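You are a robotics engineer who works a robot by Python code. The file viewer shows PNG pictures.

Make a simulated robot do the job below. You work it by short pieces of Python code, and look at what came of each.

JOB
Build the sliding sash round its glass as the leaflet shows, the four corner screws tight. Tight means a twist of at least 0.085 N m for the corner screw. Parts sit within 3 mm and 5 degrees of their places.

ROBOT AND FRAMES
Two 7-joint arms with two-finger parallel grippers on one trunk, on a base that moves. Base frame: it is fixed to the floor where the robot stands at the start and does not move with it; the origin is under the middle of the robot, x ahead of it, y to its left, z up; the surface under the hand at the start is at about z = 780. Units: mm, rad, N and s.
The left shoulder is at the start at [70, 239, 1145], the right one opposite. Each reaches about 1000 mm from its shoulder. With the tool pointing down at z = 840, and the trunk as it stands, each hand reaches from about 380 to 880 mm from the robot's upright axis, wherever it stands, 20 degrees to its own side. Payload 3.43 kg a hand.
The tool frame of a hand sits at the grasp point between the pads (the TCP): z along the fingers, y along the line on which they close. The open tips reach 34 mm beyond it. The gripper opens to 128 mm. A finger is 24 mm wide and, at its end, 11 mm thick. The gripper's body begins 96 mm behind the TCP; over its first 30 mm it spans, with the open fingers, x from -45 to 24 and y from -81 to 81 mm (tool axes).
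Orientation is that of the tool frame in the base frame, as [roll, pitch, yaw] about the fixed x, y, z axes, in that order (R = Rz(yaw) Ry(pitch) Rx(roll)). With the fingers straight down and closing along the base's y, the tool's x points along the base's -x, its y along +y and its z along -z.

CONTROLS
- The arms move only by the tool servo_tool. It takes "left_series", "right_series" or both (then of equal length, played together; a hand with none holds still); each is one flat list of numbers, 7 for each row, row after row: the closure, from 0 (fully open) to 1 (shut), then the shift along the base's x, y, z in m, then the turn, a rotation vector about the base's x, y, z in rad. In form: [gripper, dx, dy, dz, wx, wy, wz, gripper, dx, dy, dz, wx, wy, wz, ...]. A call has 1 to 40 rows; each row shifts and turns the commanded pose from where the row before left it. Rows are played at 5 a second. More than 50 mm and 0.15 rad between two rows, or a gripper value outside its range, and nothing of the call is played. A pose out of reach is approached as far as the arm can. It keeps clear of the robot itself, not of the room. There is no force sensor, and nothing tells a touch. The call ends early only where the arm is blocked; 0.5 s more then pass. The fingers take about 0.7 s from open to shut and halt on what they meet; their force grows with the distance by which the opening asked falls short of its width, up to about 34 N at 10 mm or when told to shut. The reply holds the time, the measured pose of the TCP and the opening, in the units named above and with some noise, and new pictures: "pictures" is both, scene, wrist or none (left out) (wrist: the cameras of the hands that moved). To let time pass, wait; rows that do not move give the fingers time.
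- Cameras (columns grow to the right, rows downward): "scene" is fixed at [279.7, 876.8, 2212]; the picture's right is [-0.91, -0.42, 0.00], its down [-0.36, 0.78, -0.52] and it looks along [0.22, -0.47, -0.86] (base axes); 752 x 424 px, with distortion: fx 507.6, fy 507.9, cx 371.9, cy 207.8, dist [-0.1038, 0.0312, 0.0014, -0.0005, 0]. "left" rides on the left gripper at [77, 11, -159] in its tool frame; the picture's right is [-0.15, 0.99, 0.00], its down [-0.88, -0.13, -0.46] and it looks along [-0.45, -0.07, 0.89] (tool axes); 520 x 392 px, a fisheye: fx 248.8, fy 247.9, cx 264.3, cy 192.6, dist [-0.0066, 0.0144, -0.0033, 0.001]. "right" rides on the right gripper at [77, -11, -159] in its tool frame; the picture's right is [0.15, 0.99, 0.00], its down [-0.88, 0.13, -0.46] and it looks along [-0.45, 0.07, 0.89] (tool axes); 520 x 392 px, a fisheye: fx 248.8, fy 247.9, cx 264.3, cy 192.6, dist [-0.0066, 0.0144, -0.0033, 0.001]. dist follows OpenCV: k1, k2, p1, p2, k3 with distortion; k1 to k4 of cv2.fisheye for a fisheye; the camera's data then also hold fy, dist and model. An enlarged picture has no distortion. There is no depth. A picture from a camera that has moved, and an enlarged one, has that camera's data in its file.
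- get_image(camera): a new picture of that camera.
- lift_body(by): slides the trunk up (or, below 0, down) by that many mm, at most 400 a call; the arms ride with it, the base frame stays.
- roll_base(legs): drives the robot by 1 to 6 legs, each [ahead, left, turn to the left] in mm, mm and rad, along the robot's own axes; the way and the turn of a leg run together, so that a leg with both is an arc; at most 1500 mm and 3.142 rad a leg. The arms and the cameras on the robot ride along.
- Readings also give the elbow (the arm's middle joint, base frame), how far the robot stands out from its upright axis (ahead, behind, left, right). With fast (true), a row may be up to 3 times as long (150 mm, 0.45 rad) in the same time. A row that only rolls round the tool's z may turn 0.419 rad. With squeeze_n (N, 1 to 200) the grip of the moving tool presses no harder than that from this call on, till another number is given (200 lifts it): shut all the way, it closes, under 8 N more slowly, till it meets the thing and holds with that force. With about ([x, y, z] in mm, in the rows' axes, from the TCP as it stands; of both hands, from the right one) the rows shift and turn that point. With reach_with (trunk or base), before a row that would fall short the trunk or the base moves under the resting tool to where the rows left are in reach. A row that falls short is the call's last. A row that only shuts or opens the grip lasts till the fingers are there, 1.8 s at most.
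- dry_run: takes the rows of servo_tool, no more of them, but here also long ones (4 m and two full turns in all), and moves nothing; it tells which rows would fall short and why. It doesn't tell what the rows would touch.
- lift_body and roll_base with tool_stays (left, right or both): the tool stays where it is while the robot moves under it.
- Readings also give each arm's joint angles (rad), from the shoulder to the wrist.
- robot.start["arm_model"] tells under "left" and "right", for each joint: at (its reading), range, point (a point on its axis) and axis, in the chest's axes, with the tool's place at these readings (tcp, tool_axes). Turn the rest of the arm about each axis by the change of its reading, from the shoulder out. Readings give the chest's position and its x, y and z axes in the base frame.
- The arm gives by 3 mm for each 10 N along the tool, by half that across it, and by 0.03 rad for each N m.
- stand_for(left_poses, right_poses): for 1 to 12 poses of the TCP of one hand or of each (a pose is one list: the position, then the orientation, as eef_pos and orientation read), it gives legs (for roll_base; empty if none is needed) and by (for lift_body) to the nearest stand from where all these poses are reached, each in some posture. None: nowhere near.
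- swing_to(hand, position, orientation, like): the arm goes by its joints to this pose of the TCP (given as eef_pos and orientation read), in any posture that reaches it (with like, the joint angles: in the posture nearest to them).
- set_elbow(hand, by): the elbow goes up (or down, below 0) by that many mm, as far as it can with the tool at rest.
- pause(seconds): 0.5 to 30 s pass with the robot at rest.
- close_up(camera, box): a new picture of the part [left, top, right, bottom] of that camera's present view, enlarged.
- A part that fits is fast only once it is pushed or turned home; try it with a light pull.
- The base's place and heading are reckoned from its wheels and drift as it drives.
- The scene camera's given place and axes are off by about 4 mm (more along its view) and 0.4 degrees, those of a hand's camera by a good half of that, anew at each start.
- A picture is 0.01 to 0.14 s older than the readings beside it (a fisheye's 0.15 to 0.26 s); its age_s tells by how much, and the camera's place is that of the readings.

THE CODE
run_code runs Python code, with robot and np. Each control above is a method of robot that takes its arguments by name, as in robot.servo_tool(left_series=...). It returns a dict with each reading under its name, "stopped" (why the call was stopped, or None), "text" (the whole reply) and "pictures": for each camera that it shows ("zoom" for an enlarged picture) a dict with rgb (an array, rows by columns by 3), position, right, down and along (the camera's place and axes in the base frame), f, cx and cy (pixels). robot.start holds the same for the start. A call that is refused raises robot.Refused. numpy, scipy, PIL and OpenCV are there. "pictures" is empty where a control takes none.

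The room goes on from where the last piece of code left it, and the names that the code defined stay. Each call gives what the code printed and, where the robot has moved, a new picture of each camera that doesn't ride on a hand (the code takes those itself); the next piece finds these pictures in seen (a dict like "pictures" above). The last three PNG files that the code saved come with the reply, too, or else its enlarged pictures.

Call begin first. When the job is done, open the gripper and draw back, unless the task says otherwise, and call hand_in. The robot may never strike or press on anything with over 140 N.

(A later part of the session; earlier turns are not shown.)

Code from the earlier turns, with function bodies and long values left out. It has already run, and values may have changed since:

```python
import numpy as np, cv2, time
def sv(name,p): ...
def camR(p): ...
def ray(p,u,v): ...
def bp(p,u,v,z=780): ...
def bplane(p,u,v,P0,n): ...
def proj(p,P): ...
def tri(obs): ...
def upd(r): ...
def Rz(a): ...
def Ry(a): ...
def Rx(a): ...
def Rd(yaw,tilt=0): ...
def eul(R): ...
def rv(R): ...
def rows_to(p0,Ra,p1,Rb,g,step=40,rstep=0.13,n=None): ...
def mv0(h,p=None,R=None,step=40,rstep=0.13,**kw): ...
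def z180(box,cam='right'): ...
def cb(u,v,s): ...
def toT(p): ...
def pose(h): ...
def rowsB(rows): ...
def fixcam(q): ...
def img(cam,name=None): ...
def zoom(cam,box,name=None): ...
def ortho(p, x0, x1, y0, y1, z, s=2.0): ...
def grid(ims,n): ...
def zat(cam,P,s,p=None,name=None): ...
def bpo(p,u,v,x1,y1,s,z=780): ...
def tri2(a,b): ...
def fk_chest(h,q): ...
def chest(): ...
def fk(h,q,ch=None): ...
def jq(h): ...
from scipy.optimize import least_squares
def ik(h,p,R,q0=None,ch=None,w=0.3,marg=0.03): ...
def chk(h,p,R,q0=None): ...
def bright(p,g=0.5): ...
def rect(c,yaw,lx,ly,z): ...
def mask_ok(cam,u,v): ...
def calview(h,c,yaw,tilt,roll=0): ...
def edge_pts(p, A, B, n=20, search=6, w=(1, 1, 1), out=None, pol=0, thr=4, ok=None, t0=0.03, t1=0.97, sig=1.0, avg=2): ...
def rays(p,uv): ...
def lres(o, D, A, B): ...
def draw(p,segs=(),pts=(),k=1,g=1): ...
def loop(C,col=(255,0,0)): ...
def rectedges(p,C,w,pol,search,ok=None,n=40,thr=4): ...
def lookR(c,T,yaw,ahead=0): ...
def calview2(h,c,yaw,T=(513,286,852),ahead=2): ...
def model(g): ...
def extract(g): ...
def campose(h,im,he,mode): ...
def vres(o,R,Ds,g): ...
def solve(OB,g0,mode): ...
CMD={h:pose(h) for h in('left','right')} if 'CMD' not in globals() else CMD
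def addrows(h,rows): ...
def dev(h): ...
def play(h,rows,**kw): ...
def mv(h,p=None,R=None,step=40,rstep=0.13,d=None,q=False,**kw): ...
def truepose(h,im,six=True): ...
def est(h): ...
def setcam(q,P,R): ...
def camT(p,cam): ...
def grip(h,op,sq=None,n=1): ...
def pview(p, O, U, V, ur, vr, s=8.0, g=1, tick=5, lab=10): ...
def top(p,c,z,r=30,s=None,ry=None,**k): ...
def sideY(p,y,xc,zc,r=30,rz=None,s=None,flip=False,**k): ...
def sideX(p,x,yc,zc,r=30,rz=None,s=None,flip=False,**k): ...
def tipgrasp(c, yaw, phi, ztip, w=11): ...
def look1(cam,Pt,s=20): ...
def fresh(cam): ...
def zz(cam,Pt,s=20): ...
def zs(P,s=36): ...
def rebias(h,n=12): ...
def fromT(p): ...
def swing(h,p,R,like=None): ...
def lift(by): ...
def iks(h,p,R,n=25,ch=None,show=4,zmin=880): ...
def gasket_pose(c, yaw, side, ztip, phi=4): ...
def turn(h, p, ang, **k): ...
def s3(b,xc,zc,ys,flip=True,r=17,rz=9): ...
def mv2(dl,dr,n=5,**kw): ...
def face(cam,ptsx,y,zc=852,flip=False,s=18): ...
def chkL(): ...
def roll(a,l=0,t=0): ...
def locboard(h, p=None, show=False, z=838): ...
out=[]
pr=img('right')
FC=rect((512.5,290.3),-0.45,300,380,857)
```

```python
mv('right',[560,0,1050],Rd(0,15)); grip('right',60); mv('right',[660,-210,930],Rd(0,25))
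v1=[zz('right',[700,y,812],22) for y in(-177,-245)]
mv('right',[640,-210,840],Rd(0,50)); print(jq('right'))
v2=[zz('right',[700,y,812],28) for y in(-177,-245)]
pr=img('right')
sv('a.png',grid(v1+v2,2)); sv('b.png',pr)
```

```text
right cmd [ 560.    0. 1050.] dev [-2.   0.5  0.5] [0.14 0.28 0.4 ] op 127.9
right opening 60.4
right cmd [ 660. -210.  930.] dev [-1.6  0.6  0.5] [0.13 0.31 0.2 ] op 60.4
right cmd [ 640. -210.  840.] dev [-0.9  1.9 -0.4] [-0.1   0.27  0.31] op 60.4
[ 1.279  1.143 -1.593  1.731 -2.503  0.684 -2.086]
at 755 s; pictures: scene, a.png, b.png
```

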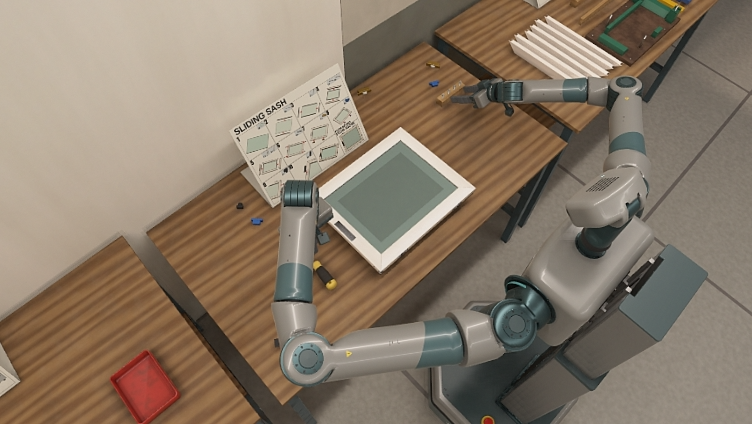

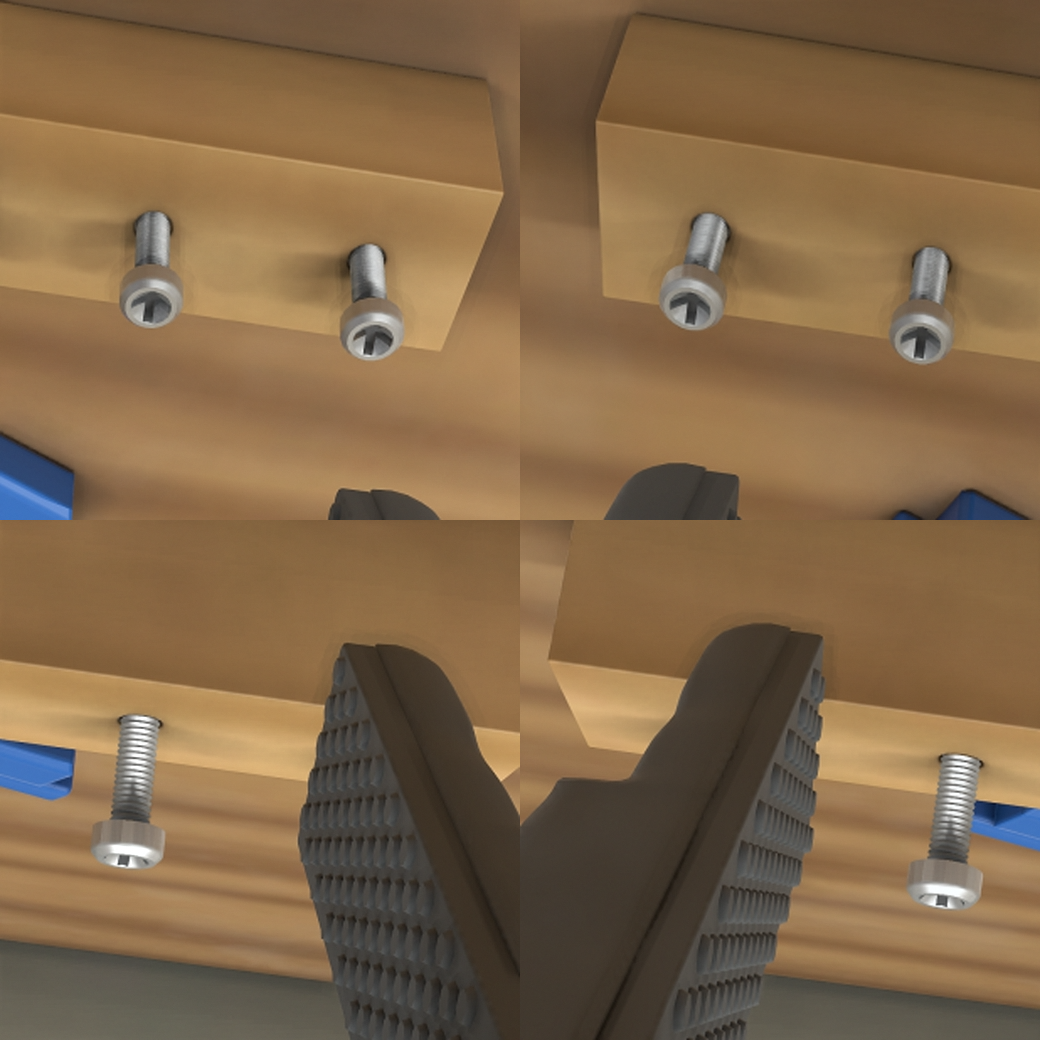

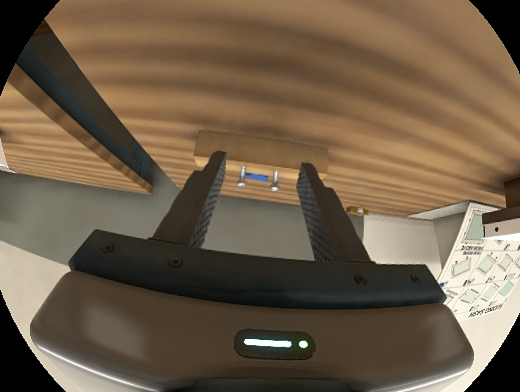

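```python
s2,e=tri([(v1[0],151,307),(v2[0],127,339)]); print(s2,e)
s3_,e=tri([(v1[1],402,342),(v2[1],424,380)]); print(s3_,e)
print(bp(v1[0],372,341,s2[2]),bp(v1[1],172,307,s2[2]))
sv('a.png',grid([sideX(v2[0],s2[0],s2[1],s2[2]-9,13,tick=1,lab=5),top(v1[0],s2,s2[2],8,tick=1,lab=5)],2))
```

```text
[ 700.067 -192.375  823.96 ] [0.06, 0.06]
[ 699.679 -224.288  824.08 ] [0.04, 0.04]
[ 700.41  -160.272  823.96 ] [ 699.497 -256.322  823.96 ]
at 755 s; pictures: a.png
```

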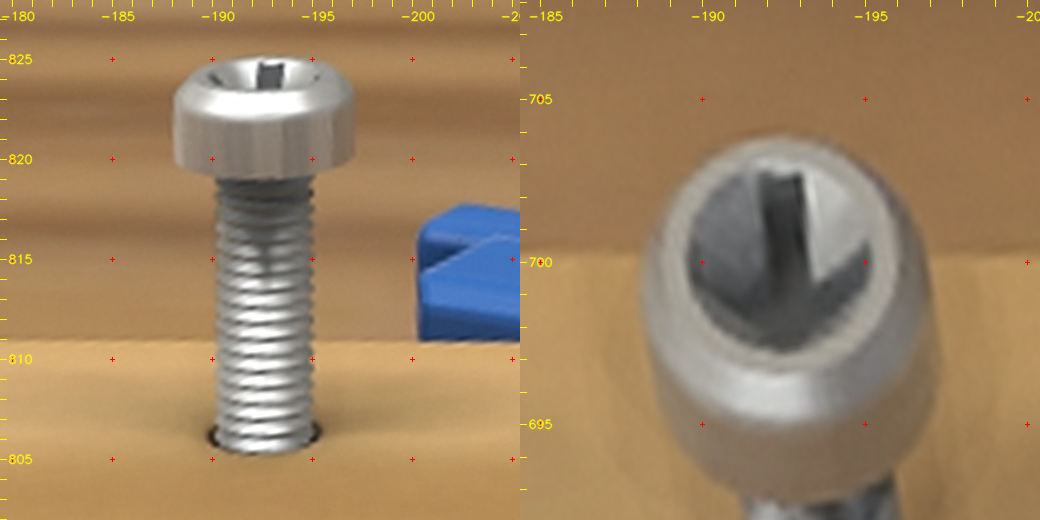

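```python
mv('right',[620,-190,900],Rd(0,35)); rebias('right',4)
HT=np.array([4.,0,30.])  # head centre in the tool frame
for x in(370.5,653.5):
    R=Rd(-90.45,-65); chk('right',np.array([x,40,848])-R@HT,R,[1.5,0.9,-1.5,1.8,-2.5,0.8,0.3])
def screw_pose(head,yaw=0):
    R=Rd(yaw,25); return np.array(head)-R@HT,R
P,R=screw_pose([700.4,-160.3,821.6]); grip('right',20)
mv('right',P+[0,0,30],R); mv('right',P+[0,0,10],step=8); upd(robot.pause(seconds=0.5))
a=zz('right',[700.4,-160.3,822],20)
sv('a.png',draw(a,[([700.4,-160.3,824],[700.4,-160.3,806])]))
```

```text
right cmd [ 620. -190.  900.] dev [-0.7  0.5  0.2] [0.12 0.28 0.22] op 60.4
rebias right [-0.817  0.517  0.35 ] [0.128 0.292 0.266] 4
[ 0.549  1.188 -0.857  1.947 -0.862  0.923 -1.384] err 0.0 elbow [  86. -381. 1010.] wrist [ 369. -203.  957.]
[ 1.014  0.494 -0.63   0.739 -1.228  1.573 -1.551] err 0.0 elbow [ 315. -179.  974.] wrist [ 652. -203.  957.]
right opening 20.5
right cmd [ 691.3 -160.3  880.5] dev [-1.3  0.3  0. ] [-0.08 -0.27  0.21] op 20.5
right cmd [ 691.3 -160.3  860.5] dev [-1.1 -0.2  0.2] [-0.08 -0.27  0.16] op 20.5
at 760 s; pictures: scene, a.png
```

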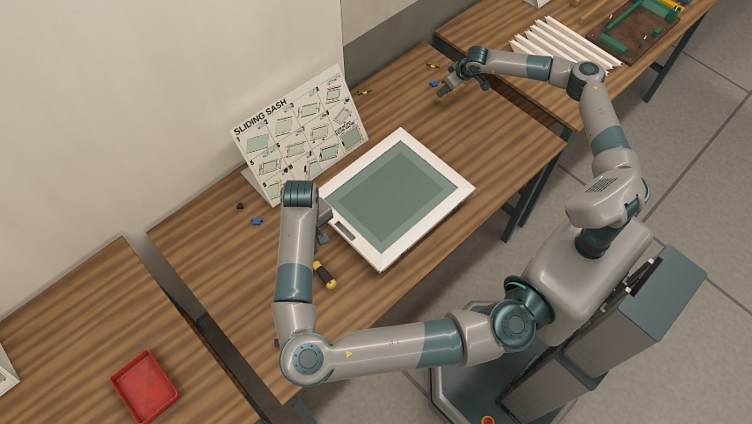

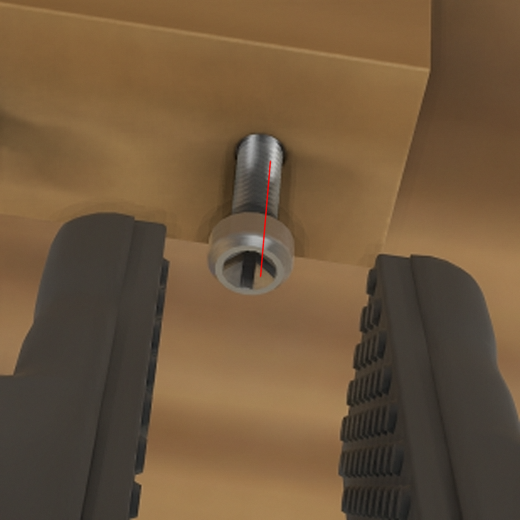

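```python
h1=bp(a,250,271,824); print(h1)
P,R=screw_pose([h1[0],h1[1],821.6]); mv('right',P-dev('right')[0]*0.5,step=3); grip('right',0,sq=20); a0=zz('right',h1,20)
mv('right',d=[0,0,10],step=3); mv('right',d=[0,0,40],step=6); upd(robot.pause(seconds=0.5))
a=zz('right',h1+[0,0,32],32)
mv('right',d=[0,0,60],step=20)
sv('a.png',grid([a0,a],2))
```

```text
[ 699.839 -161.447  824.   ]
right cmd [ 691.4 -161.4  850.4] dev [-0.5 -0.5 -0.4] [-0.08 -0.27  0.33] op 20.5
right opening 8.0
right cmd [ 691.4 -161.4  860.4] dev [ 0.4 -1.  -0.3] [-0.08 -0.15  0.33] op 7.9
right cmd [ 691.4 -161.4  900.4] dev [ 0.3 -0.3 -0.1] [-0.08 -0.15  0.33] op 7.9
right cmd [ 691.4 -161.4  960.4] dev [-0.4  0.3  0.4] [-0.08 -0.15  0.33] op 7.9
at 767 s; pictures: scene, a.png
```

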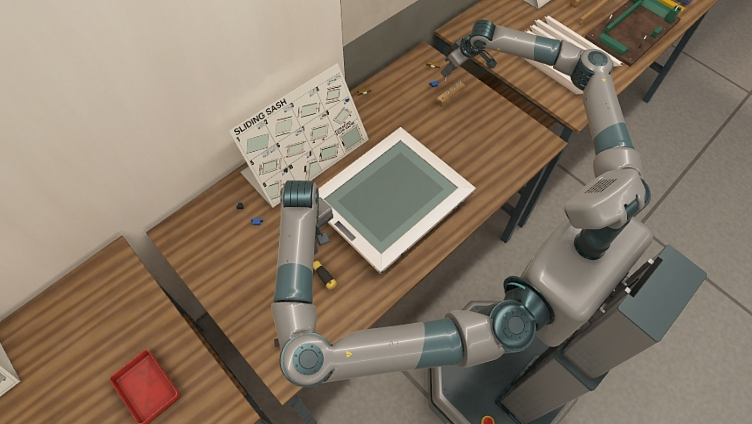

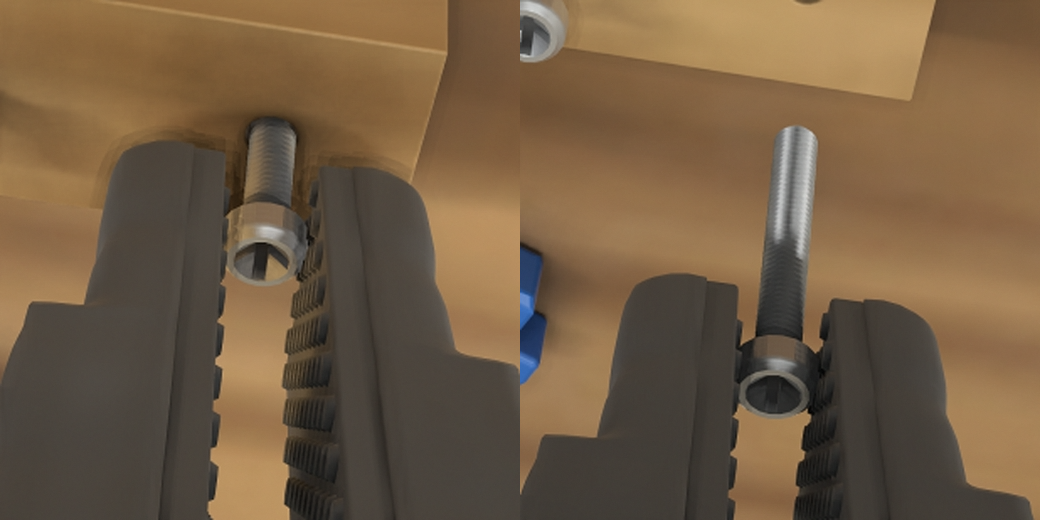

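```python
CMD['left']=pose('left'); grip('left',0)
mv('left',[580,420,1000],Rd(-30,35)); mv('left',[600,330,935],Rd(-47,58))
mv('right',[600,-50,1000]); mv('right',[490,200,1000]); upd(robot.pause(seconds=0.5))
P,R=est('right'); hd=P+R@HT
b=zz('left',hd+[0,0,-15],32); a=zz('right',hd+[0,0,-15],32)
print(hd,b['position']); sv('a.png',grid([sideY(b,hd[1],hd[0],hd[2]-16,28,tick=1,lab=5),a],2))
```

```text
left opening 0.0
left cmd [ 580.  420. 1000.] dev [ 1.7 -0.6 -0.1] [-0.04  0.08  0.29] op 0.0
left cmd [600. 330. 935.] dev [0.6 0.1 0.5] [-0.06 -0.08 -0.1 ] op 0.0
right cmd [ 600.  -50. 1000.] dev [ 1.6 -1.5  1.1] [-0.08 -0.15  0.33] op 7.9
right cmd [ 490.  200. 1000.] dev [ 1.9 -0.6 -0.9] [0.03 0.19 0.27] op 7.9
[500.255 199.831 970.54 ] [486.687 465.69  954.632]
at 775 s; pictures: scene, a.png
```

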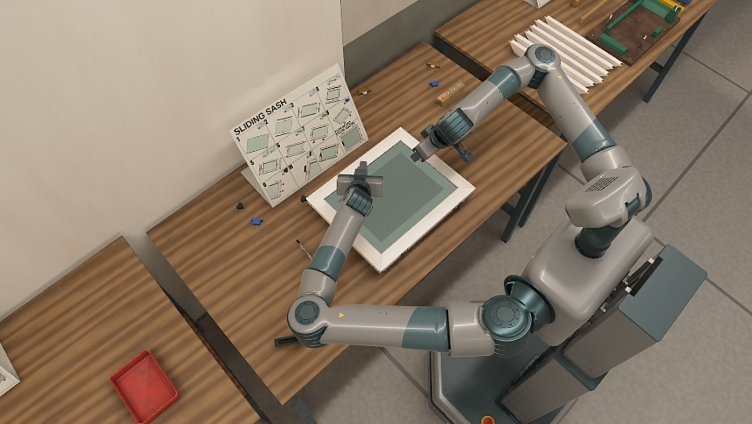

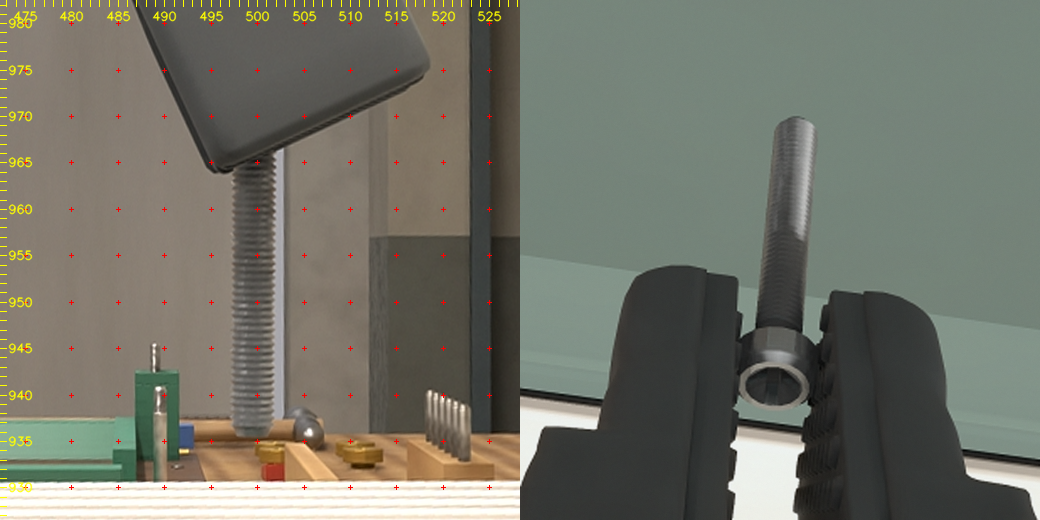

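```python
print(bp(a,276,117,hd[2]-34.3),bp(a,255,385,hd[2]+2.3),hd)
TIP=HT+R.T@np.array([-1.0,0,-35.0]); AX=R.T@np.array([0,0,-1.]); print(TIP,AX)
mv('left',[580,420,1000],Rd(-30,35)); mv('left',[480,620,1000],Rd(0,0))
RI=Rd(-90.45,-65); print(RI@AX)
mv('right',[450,50,1000],Rd(-45,0)); mv('right',[400,0,950],Rd(-90.45,-30)); 
HN=np.array([370.8,83.3,848]); mv('right',HN+[0,-12,40]-RI@TIP,RI); mv('right',HN+[0,-8,0]-RI@TIP,step=10); upd(robot.pause(seconds=0.5)); print(jq('right'))
def tipv(h='right'):
    P,R=est(h); return P+R@TIP,R@AX
a=zz('right',HN,25); t,ax=tipv(); print(t,ax)
sv('a.png',grid([img('right'),draw(a,[(t,t-35*ax),(HN-[3,0,0],HN+[3,0,0],(0,255,0)),(HN-[0,0,3],HN+[0,0,3],(0,255,0))])],2))
```

```text
[495.321 200.201 936.24 ] [499.979 200.602 972.84 ] [500.255 199.831 970.54 ]
[19.62  -0.011 61.337] [ 0.42  -0.     0.907]
left cmd [ 580.  420. 1000.] dev [ 1.2 -1.9 -0.3] [-0.22 -0.14  0.14] op 0.0
left cmd [ 480.  620. 1000.] dev [ 1.2 -2.1  1.2] [-0.26  0.12 -0.26] op 0.0
[ 0.007  1.    -0.002]
right cmd [ 450.   50. 1000.] dev [ 0.2 -1.4 -0.2] [-0.23 -0.02 -0.01] op 7.9
right cmd [400.   0. 950.] dev [-0.  -0.7  0.9] [-0.03  0.13  0.25] op 7.9
right cmd [370.3   7.4 896.1] dev [-0.9 -0.5  0.3] [ 0.15 -0.02  0.2 ] op 7.9
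right cmd [370.3  11.4 856.1] dev [ 0.9 -1.   0.5] [0.09 0.04 0.31] op 7.9
[ 0.958  1.267 -1.375  1.963 -0.653  0.798 -1.559]
[371.124  74.698 848.358] [ 0.003  1.    -0.001]
at 789 s; pictures: scene, a.png
```

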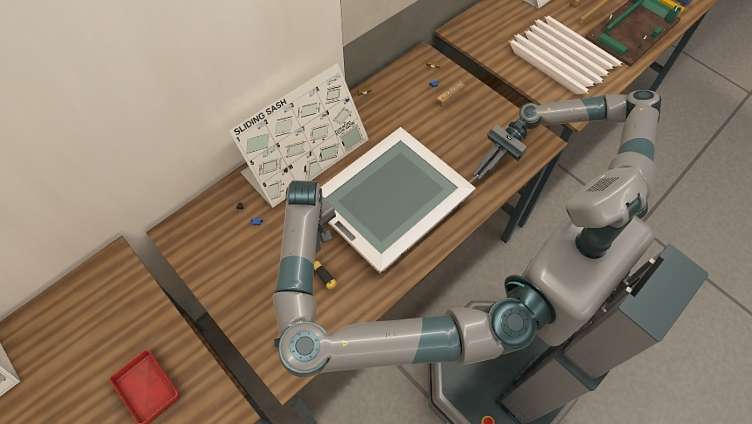

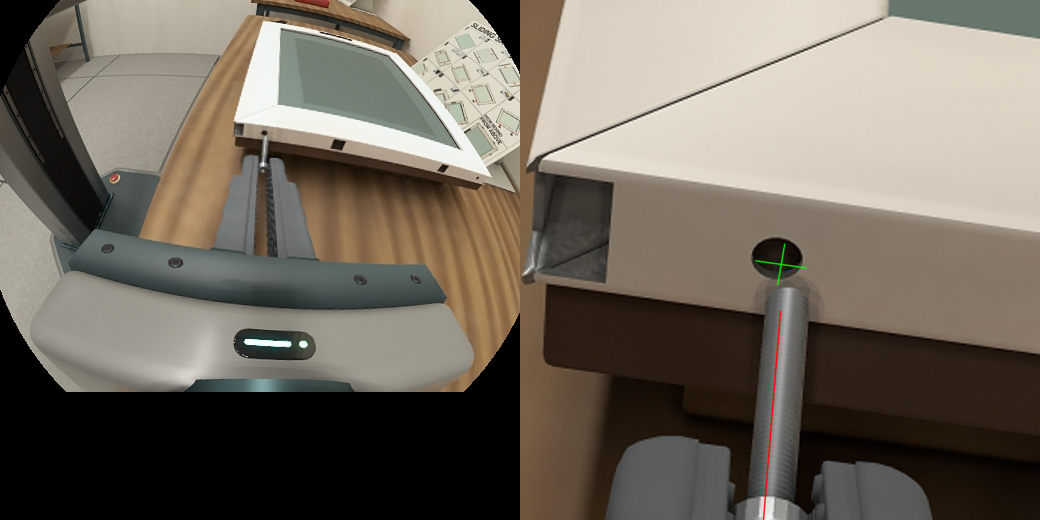

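```python
H9='''
FW,FL,FT=339.3,419.0,17.8
def framemodel(x):
    return rect(x[:2],x[2],FW,FL,x[3]),rect(x[:2],x[2],FW-80,FL-80,x[3])
def fitframe(p,x0,ok=None,srs=(4,2),show=None,use=None):
    x=np.array(x0,float); o=p['position']; h=p['cam']
    if ok is None and p.get('model'): ok=lambda u,v:mask_ok(h,u,v)
    for sr in srs:
        O,I=framemodel(x); ob=[]
        for C,sg in((O,1),(I,-1)):
            for k in range(4):
                A,B=C[k].copy(),C[(k+1)%4].copy(); m=(A+B)/2; out=(m-C.mean(0))*sg; out/=np.linalg.norm(out)
                if (o-m)@out>0: continue   # only silhouettes of the top face
                e=edge_pts(p,A,B,n=40,search=sr,w=(1,1,1) if sg>0 else (1,0,0),out=out,pol=-1,thr=8,ok=ok)
                if len(e)>3: ob.append((sg,k,rays(p,e),e))
        def f(y):
            O,I=framemodel(y); return np.concatenate([lres(o,D,(O if sg>0 else I)[k]-[0,0,.3],(O if sg>0 else I)[(k+1)%4]-[0,0,.3]) for sg,k,D,e in ob]+[0.02*(y-np.array(x0))])
        s=least_squares(f,x,loss='soft_l1',f_scale=.3); x=s.x
    print('frame',x.round(2),[(sg,k,len(D)) for sg,k,D,e in ob],np.median(np.abs(s.fun)).round(2))
    if show: sv(show,draw(p,loop(framemodel(x)[0])+loop(framemodel(x)[1]),np.vstack([e for *_,e in ob]),k=2))
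    return x
def fpt(x,u,v,w=0): return np.array([x[0],x[1],x[3]-FT/2+w])+Rz(x[2])@np.array([u,v,0])
'''
open('/workdir/h9.py','w').write(H9); exec(H9)
pr=img('right'); FX=fitframe(pr,[513.5,292,-0.45,857],show='b.png')
n=Rz(FX[2])@[0,1,0]; hc=bplane(a,777-520,258,fpt(FX,0,-FL/2),n); print(hc,fpt(FX,-141.5,-FL/2))
print(bplane(a,752-520,256,hc,n),bplane(a,802-520,261,hc,n))
print('top',bplane(a,780-520,191,hc,n),'bottom',bplane(a,740-520,309,hc,n))
print('screw',bp(a,790-520,310,t[2]),bp(a,768-520,500,t[2]))
```

```text
frame [511.22 291.33  -0.35 858.56] [(1, 0, 32), (1, 2, 40), (1, 3, 30), (-1, 1, 26), (-1, 2, 40)] 0.17
[370.22   82.694 849.257] [368.425  82.705 849.659]
[367.327  82.712 849.019] [373.134  82.676 849.352]
top [369.3    82.7   858.521] bottom [366.89   82.715 841.018]
screw [372.243  74.999 848.358] [371.405  44.619 848.358]
at 789 s; pictures: b.png
```

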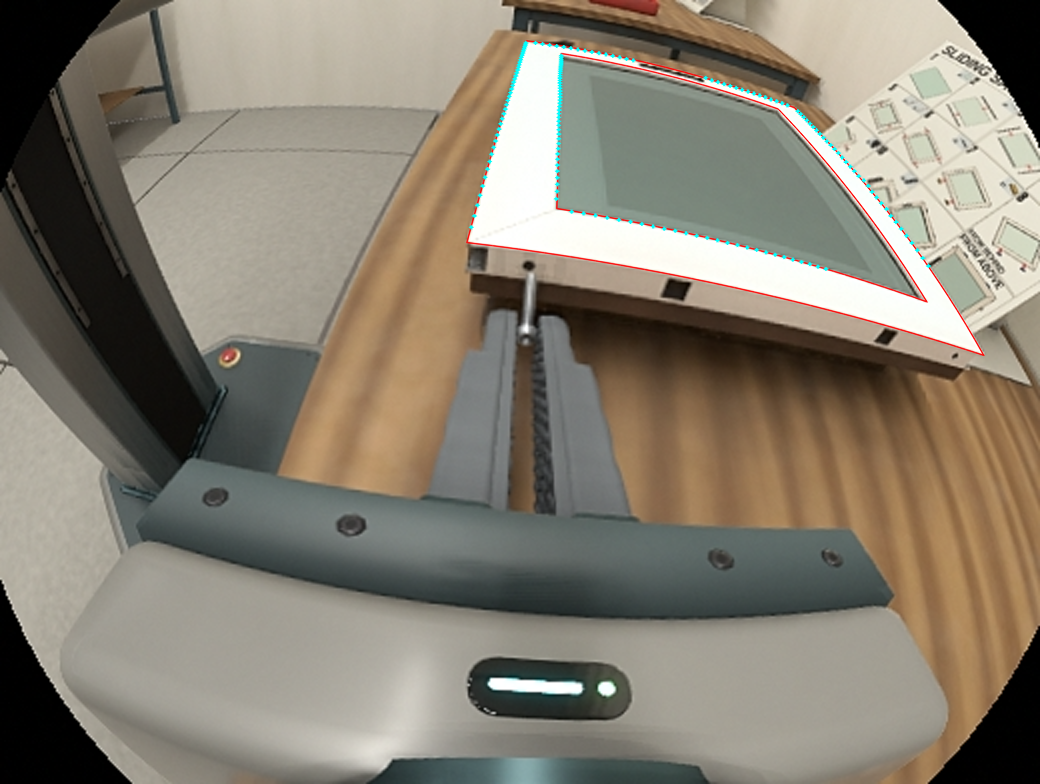

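```python
P,R=a['tool']; TIP=R.T@(np.array([372.24,t[1],t[2]])-P); AX=R.T@np.array([0.0276,1,-0.001]); AX/=np.linalg.norm(AX)
HN=np.array([370.2,82.7,848.9]); 
def mvtip(h,dt,rot=None,TIPv=None,**k):
    # shift the tip by dt and turn about it
    TIPv=TIP if TIPv is None else TIPv
    p,R=CMD[h]; R2=R if rot is None else rot@R
    return mv(h,p+R@TIPv+np.array(dt)-R2@TIPv,R2,**k)
mvtip('right',HN+[0,-2,0]-np.array([372.24,t[1],t[2]]),Rz(1.2),step=2); upd(robot.pause(seconds=0.5))
a=zz('right',HN,20); t,ax=tipv(); print(t,ax)
sv('a.png',draw(a,[(t,t-35*ax),(HN-[3,0,0],HN+[3,0,0],(0,255,0)),(HN-[0,0,3],HN+[0,0,3],(0,255,0))],k=1.5))
```

```text
right cmd [369.6  17.4 856.7] dev [-0.1 -0.2 -1. ] [ 0.09  0.09 -0.09] op 7.9
[369.778  81.294 848.068] [ 0.013  1.    -0.001]
at 791 s; pictures: scene, a.png
```

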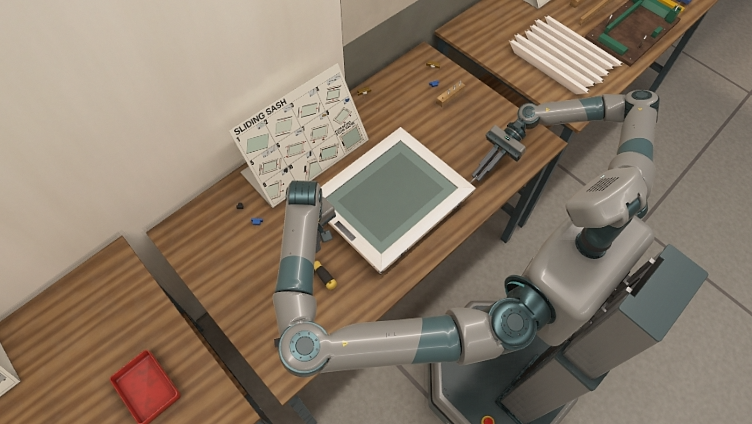

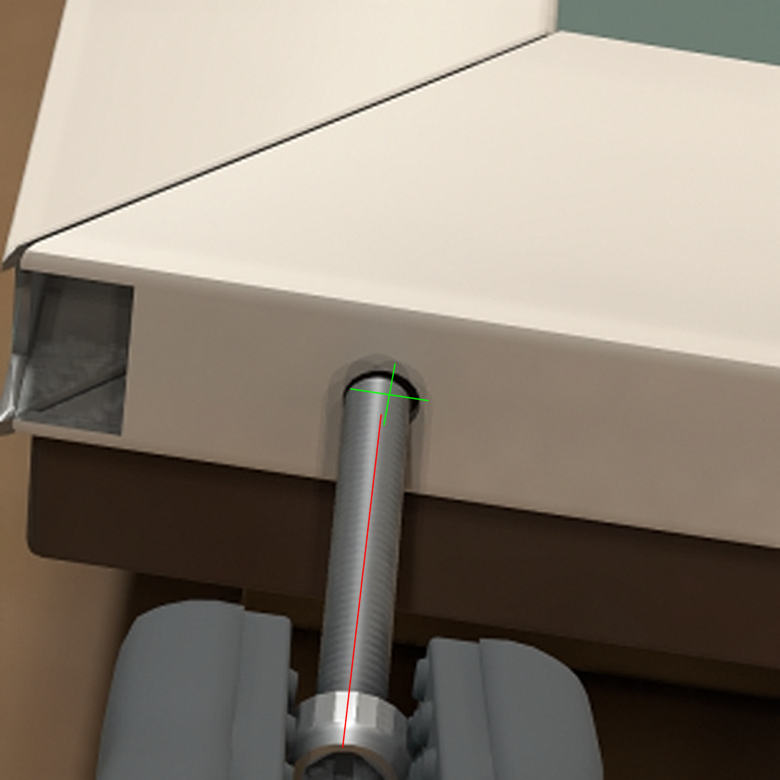

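```python
def fingers(p,op):
    P,R=p['tool']; S=[]
    for s in(1,-1):
        y=s*(op/2+0.8)
        S+=[(P+R@[12,y,34],P+R@[12,y,0],(255,0,0)),(P+R@[12,y,34],P+R@[12,y+s*10,34],(255,0,0)),(P+R@[12,y,34],P+R@[-12,y,34],(255,255,0))]
    return S
b=zz('right',t-30*ax,20)
sv('a.png',draw(b,fingers(b,8),k=1.5))
```

```text
at 791 s; pictures: a.png
```

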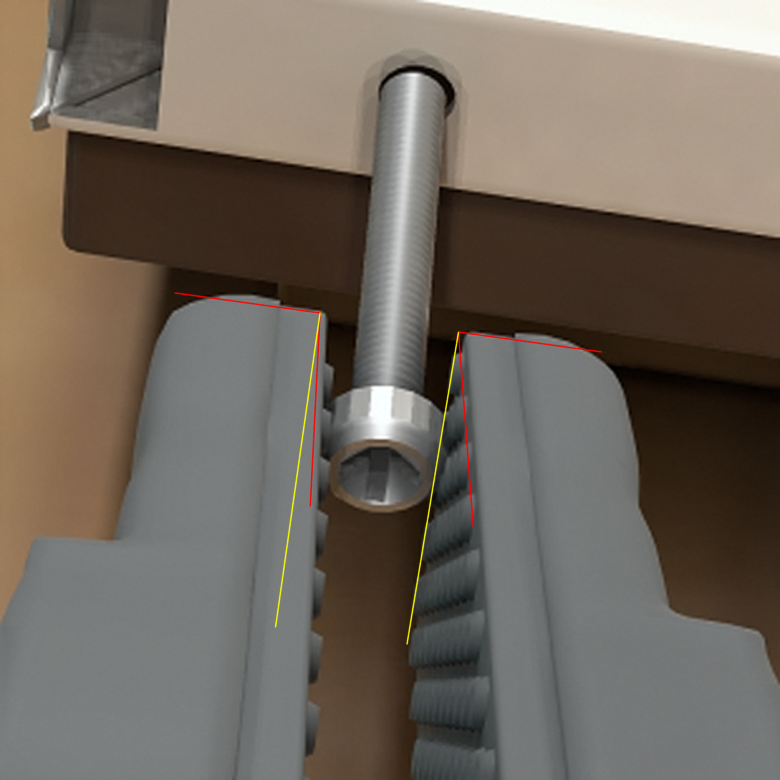

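```python
mv('right',d=[0.4,4,-0.3],step=1); upd(robot.pause(seconds=0.5))
b=zz('right',HN+[0,-12,0],20); sv('a.png',draw(b,k=1.5))
```

```text
right cmd [370.   21.4 856.4] dev [-1.  -0.6  0.4] [0.09 0.14 0.01] op 7.9
at 792 s; pictures: scene, a.png
```

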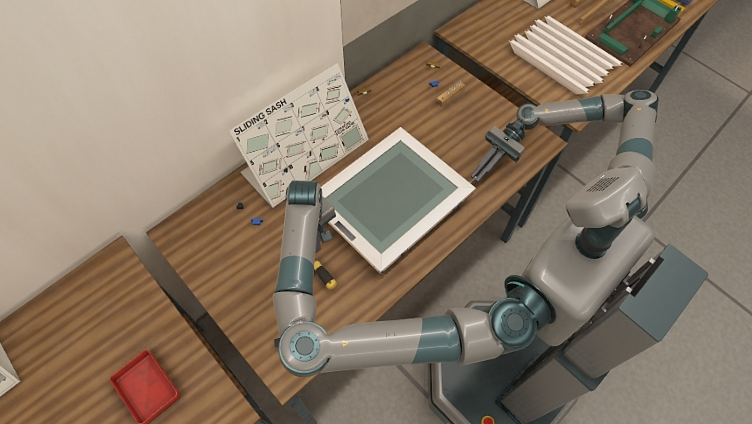

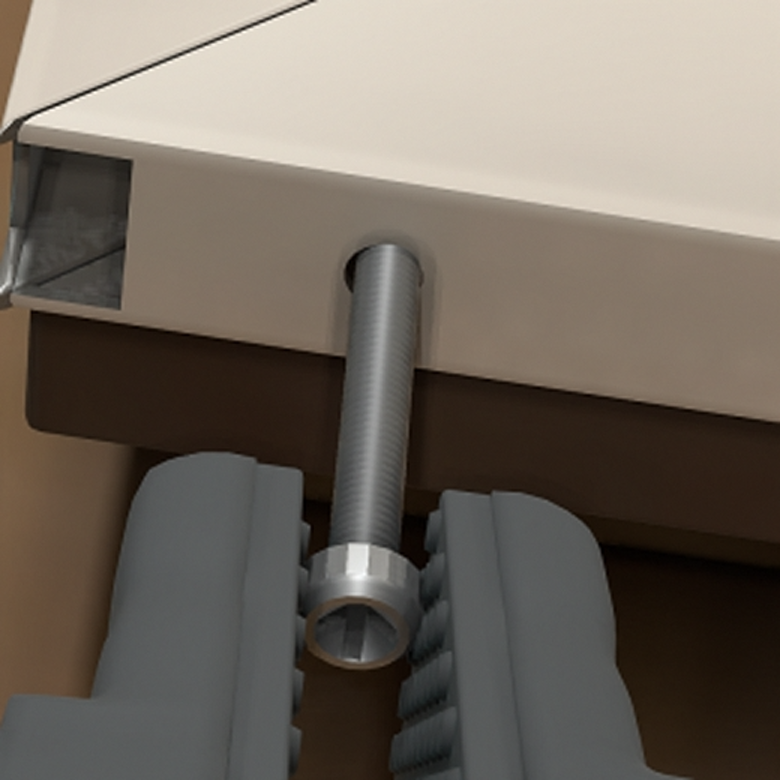

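```python
out=[]
for d in(8,6,4,3):
    mv('right',d=[d*0.006-0.1,d,0],step=2); upd(robot.pause(seconds=0.5)); out.append(zz('right',HN+[0,-6,0],20))
sv('a.png',grid(out,2))
```

```text
right cmd [370.   29.4 856.4] dev [0.3 1.4 1.4] [0.09 0.09 0.02] op 7.9
right cmd [369.9  35.4 856.4] dev [ 0.2 -0.2  0.2] [0.09 0.14 0.01] op 7.9
right cmd [369.8  39.4 856.4] dev [-0.4  0.1  0.2] [0.09 0.09 0.02] op 7.9
right cmd [369.7  42.4 856.4] dev [-0.   0.1 -1. ] [ 0.09  0.09 -0.09] op 7.9
at 799 s; pictures: scene, a.png
```

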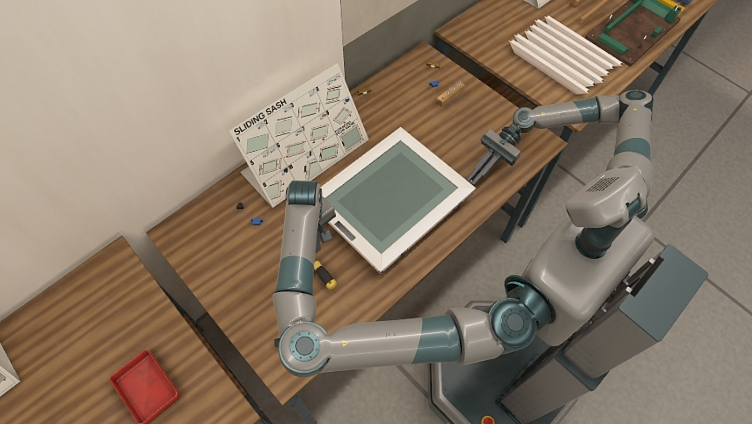

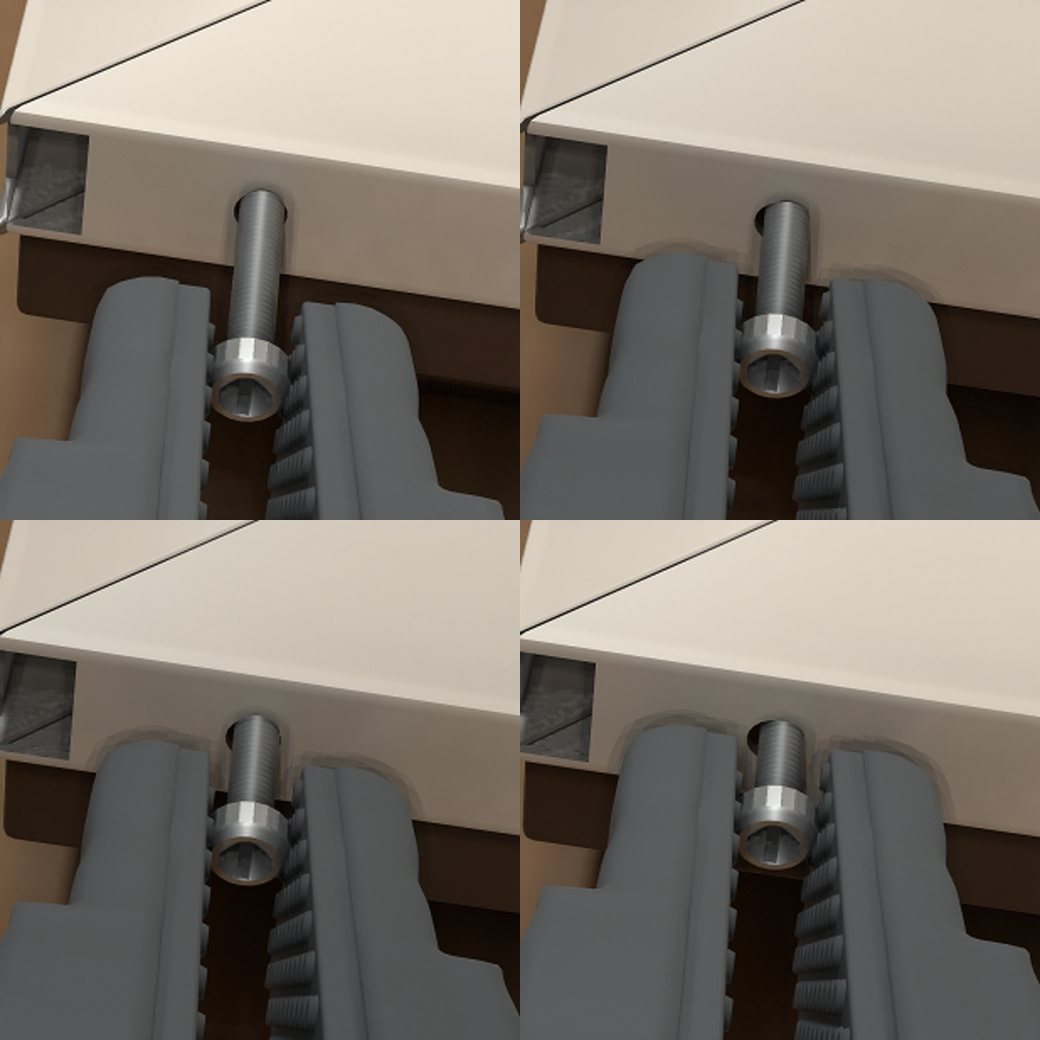

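```python
mv('right',d=[-0.6,3,0],step=1); upd(robot.pause(seconds=0.5)); a=zz('right',HN+[0,-6,0],20)
grip('right',20); b=zz('right',HN+[0,-6,0],20)
mv('right',d=[0,-25,0],step=8); c=zz('right',HN+[0,-6,0],20)
mv('right',[371,30,900],Rd(-90.45,-20)); mv('right',[371,-5,900],Rd(-90.45,0)); e=zz('right',HN+[0,-4,0],20); print(e['position'])
sv('a.png',grid([a,b,c,top(e,HN+[0,-3,0],848.5,12,tick=1,lab=5)],2))
```

```text
right cmd [369.1  45.4 856.4] dev [ 0.2 -0.1  0.3] [ 0.09  0.09 -0.09] op 7.9
right opening 20.0
right cmd [369.1  20.4 856.4] dev [-0.2 -0.2  1.1] [0.26 0.19 0.06] op 20.0
right cmd [371.  30. 900.] dev [0.1 1.3 0.1] [-0.12  0.03 -0.04] op 20.0
right cmd [371.  -5. 900.] dev [-0.9  1.6  0.9] [-0.06 -0.21 -0.11] op 20.0
[ 360.304   73.901 1056.865]
at 805 s; pictures: scene, a.png
```

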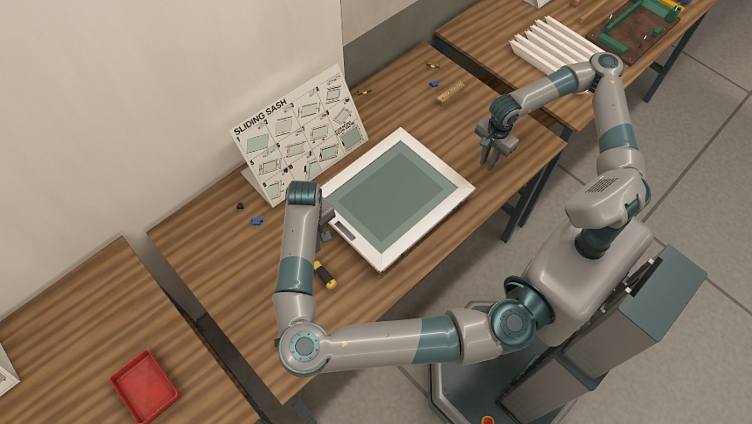

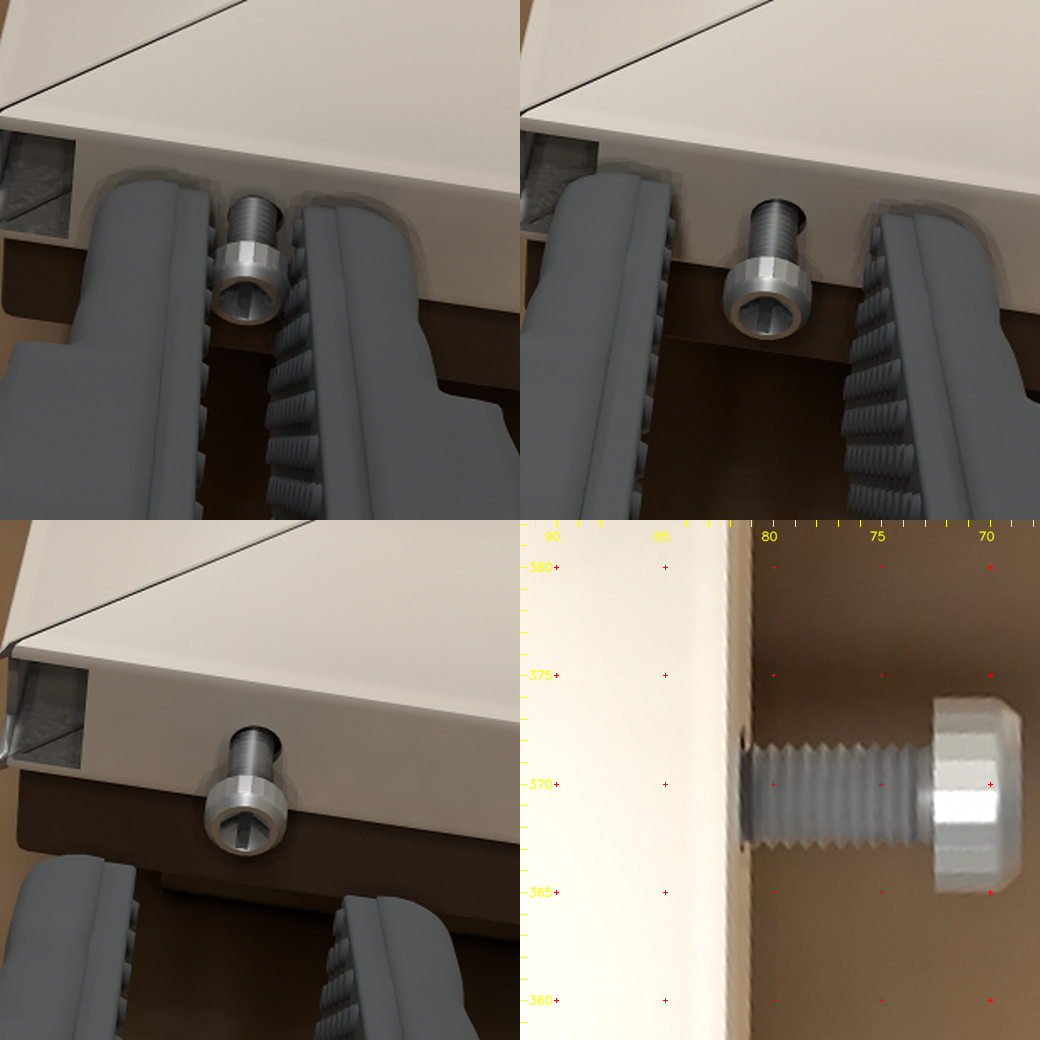

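```python
RV=Rd(-90.45)
mv('right',[369.8,59,895],RV); mv('right',[369.8,59,877.5],step=5); upd(robot.pause(seconds=0.5))
def gapview(h,H,sgn=1):
    e=zz(h,H+[0,-5*sgn,0],20); return top(e,H+[0,-4*sgn,0],H[2],12,tick=1,lab=5)
out=[gapview('right',HN)]
grip('right',0,sq=20); mv('right',d=[0.4,0,1.0]); upd(robot.pause(seconds=0.5)); out.append(gapview('right',HN))
for i in range(2):
    mv('right',d=[0,2.5,0],step=1); upd(robot.pause(seconds=0.5)); out.append(gapview('right',HN))
sv('a.png',grid(out,2))
```

```text
right cmd [369.8  59.  895. ] dev [ 0.6 -0.6  0.6] [-0.06 -0.21 -0.11] op 20.0
right cmd [369.8  59.  877.5] dev [1.1 0.9 0.4] [-0.06 -0.21 -0.11] op 20.0
right opening 7.7
right cmd [370.2  59.  878.5] dev [ 2.  -0.   0.5] [ 0.    0.09 -0.11] op 7.7
right cmd [370.2  61.5 878.5] dev [ 0.5 -0.5  0.6] [-0.11 -0.02 -0.11] op 7.7
right cmd [370.2  64.  878.5] dev [-0.7  0.1 -0.6] [-0.11  0.09  0.  ] op 7.7
at 814 s; pictures: scene, a.png
```

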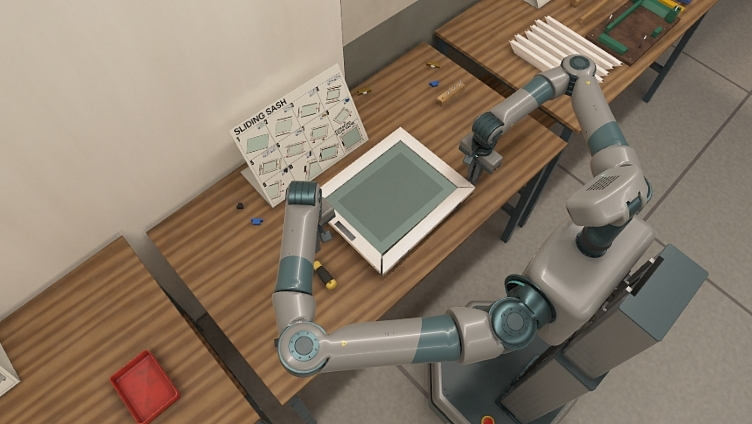

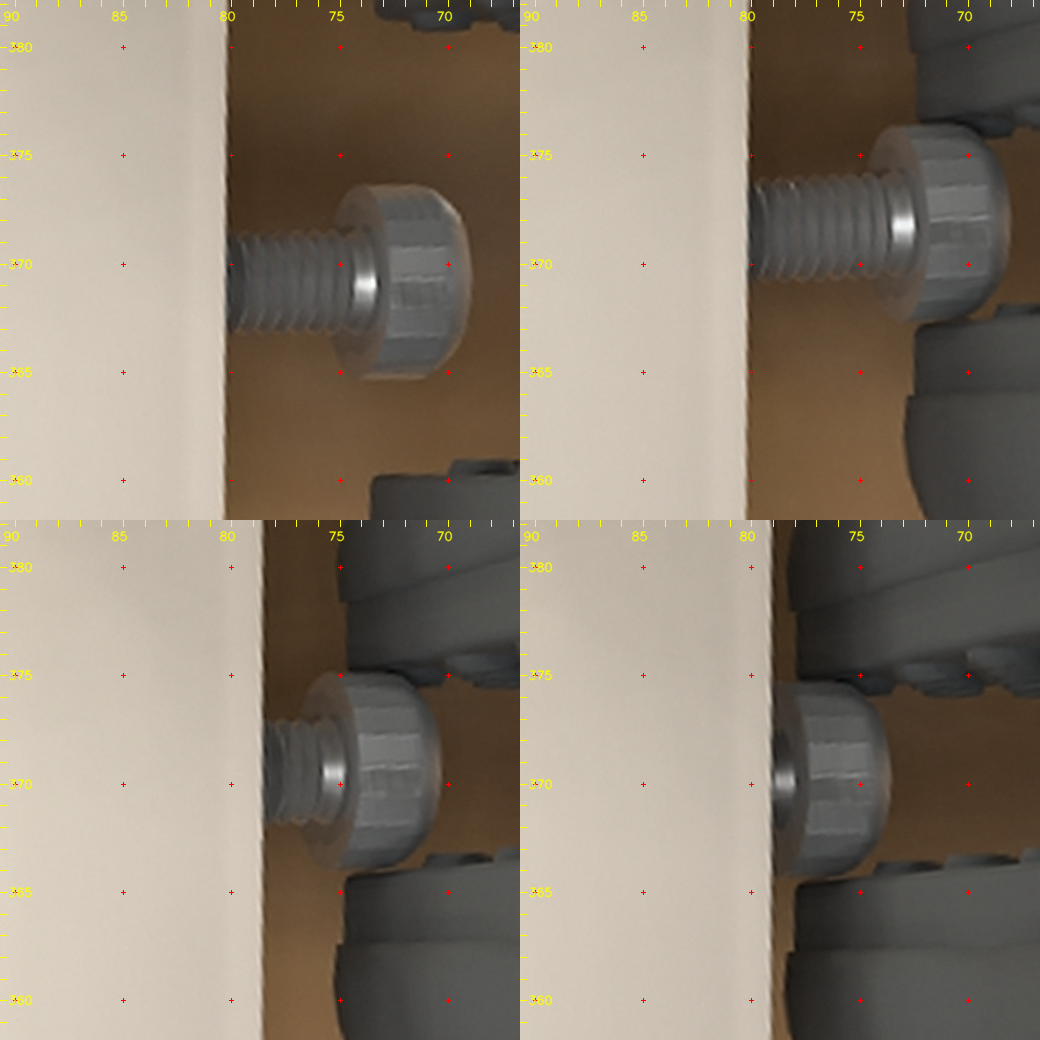

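```python
grip('right',20); mv('right',d=[0,-15,0],step=5); mv('right',[371,10,930]); mv('right',[400,30,1000],Rd(-45)); mv('right',[450,100,1000],Rd(0)); a=zz('right',[365,100,855],36)
mv('left',[450,470,1000],Rd(0)); b=zz('left',[365,482,855],36)
mv('left',[640,490,1000],Rd(0,10)); c=zz('left',[662,482,855],30); mv('right',[640,100,1000],Rd(0,10)); e=zz('right',[660,100,855],30)
sv('a.png',grid([top(c,(662,482),857,32),top(e,(660,100),857,32),top(b,(365,482),857,32),top(a,(365,97),857,32)],2))
```

```text
right opening 19.9
right cmd [370.2  49.  878.5] dev [0.9 1.5 0.3] [-0.11  0.09  0.  ] op 19.9
right cmd [371.  10. 930.] dev [ 1.   1.1 -0.4] [0.   0.09 0.  ] op 19.9
right cmd [ 400.   30. 1000.] dev [0.6 0.1 1.7] [-0.23  0.31  0.28] op 19.9
right cmd [ 450.  100. 1000.] dev [0.3 2.2 1.3] [-0.09  0.29 -0.09] op 19.9
left cmd [ 450.  470. 1000.] dev [-0.1 -1.8 -0.5] [-0.03  0.   -0.32] op 0.0
left cmd [ 640.  490. 1000.] dev [-2.  -2.8 -0.4] [-0.32  0.09 -0.15] op 0.0
right cmd [ 640.  100. 1000.] dev [0.7 0.1 0.5] [-0.09  0.2  -0.16] op 19.9
at 825 s; pictures: scene, a.png
```

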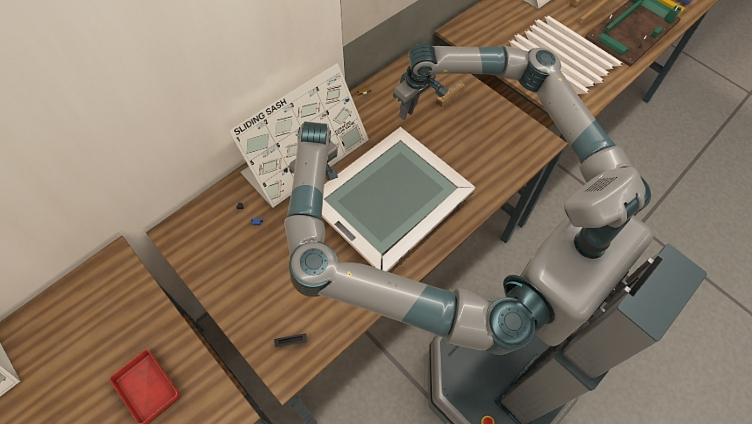

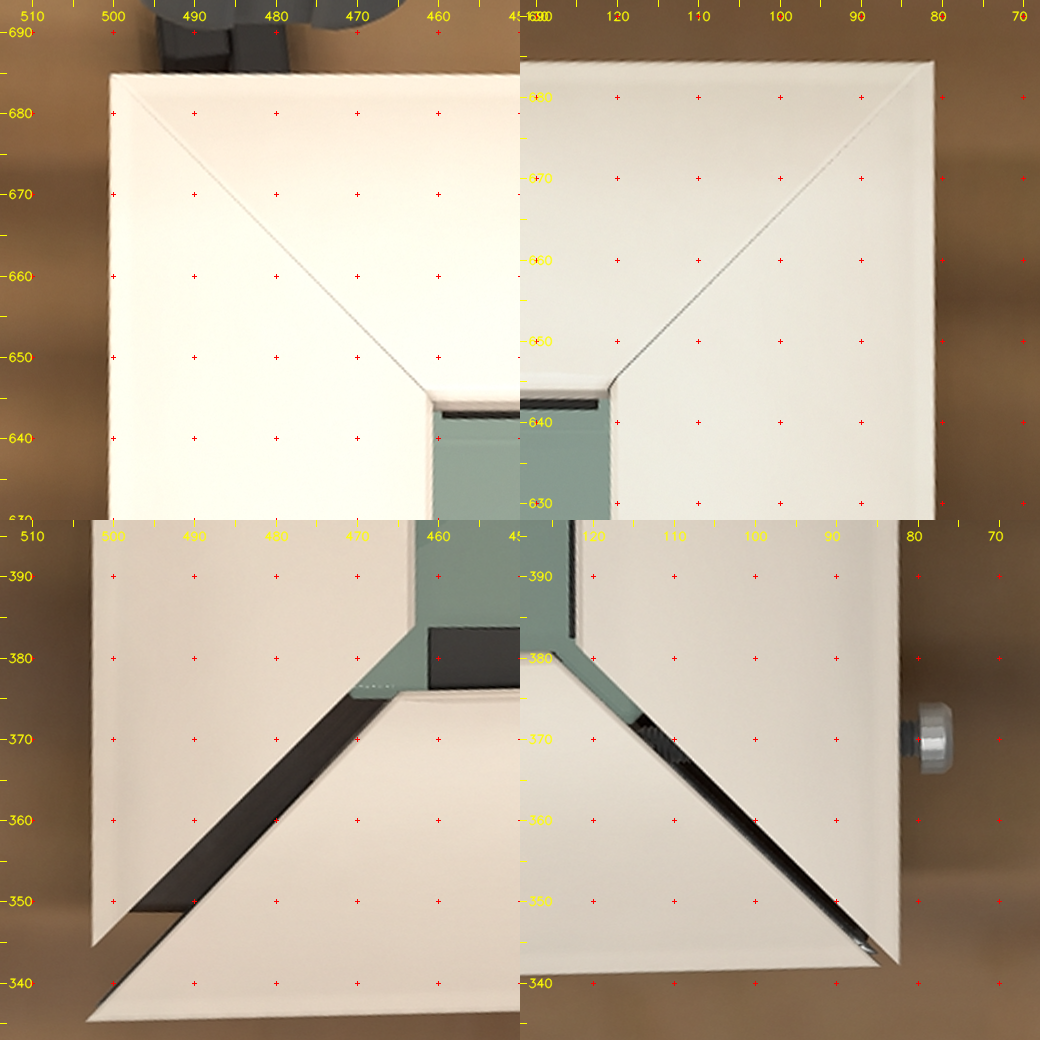

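```python
mv('right',[450,60,980],Rd(0)); rebias('left',4); rebias('right',4)
grip('left',54); mv('left',[400,400,980],Rd(60)); mv('left',[358.6,293.5,930],Rd(90.94)); mv('left',[358.6,293.5,897]); upd(robot.pause(seconds=0.5))
b=zz('left',[360,265,857],42); sv('b.png',top(b,(360,268),857,30))
```

```text
right cmd [450.  60. 980.] dev [-0.6 -0.5 -0.2] [-0.02 -0.    0.19] op 19.9
rebias left [ 0.566 -1.973 -0.35 ] [-0.243  0.044 -0.205] 4
rebias right [0.422 0.085 0.9  ] [-0.09   0.245  0.052] 4
left opening 54.4
left cmd [400. 400. 980.] dev [-2.6 -0.   2.2] [ 0.29 -0.06  0.08] op 54.4
left cmd [358.6 293.5 930. ] dev [-0.5  0.4  1.8] [ 0.34  0.1  -0.09] op 54.4
left cmd [358.6 293.5 897. ] dev [-0.9  0.2  2.4] [ 0.34  0.1  -0.09] op 54.4
at 834 s; pictures: scene, b.png
```

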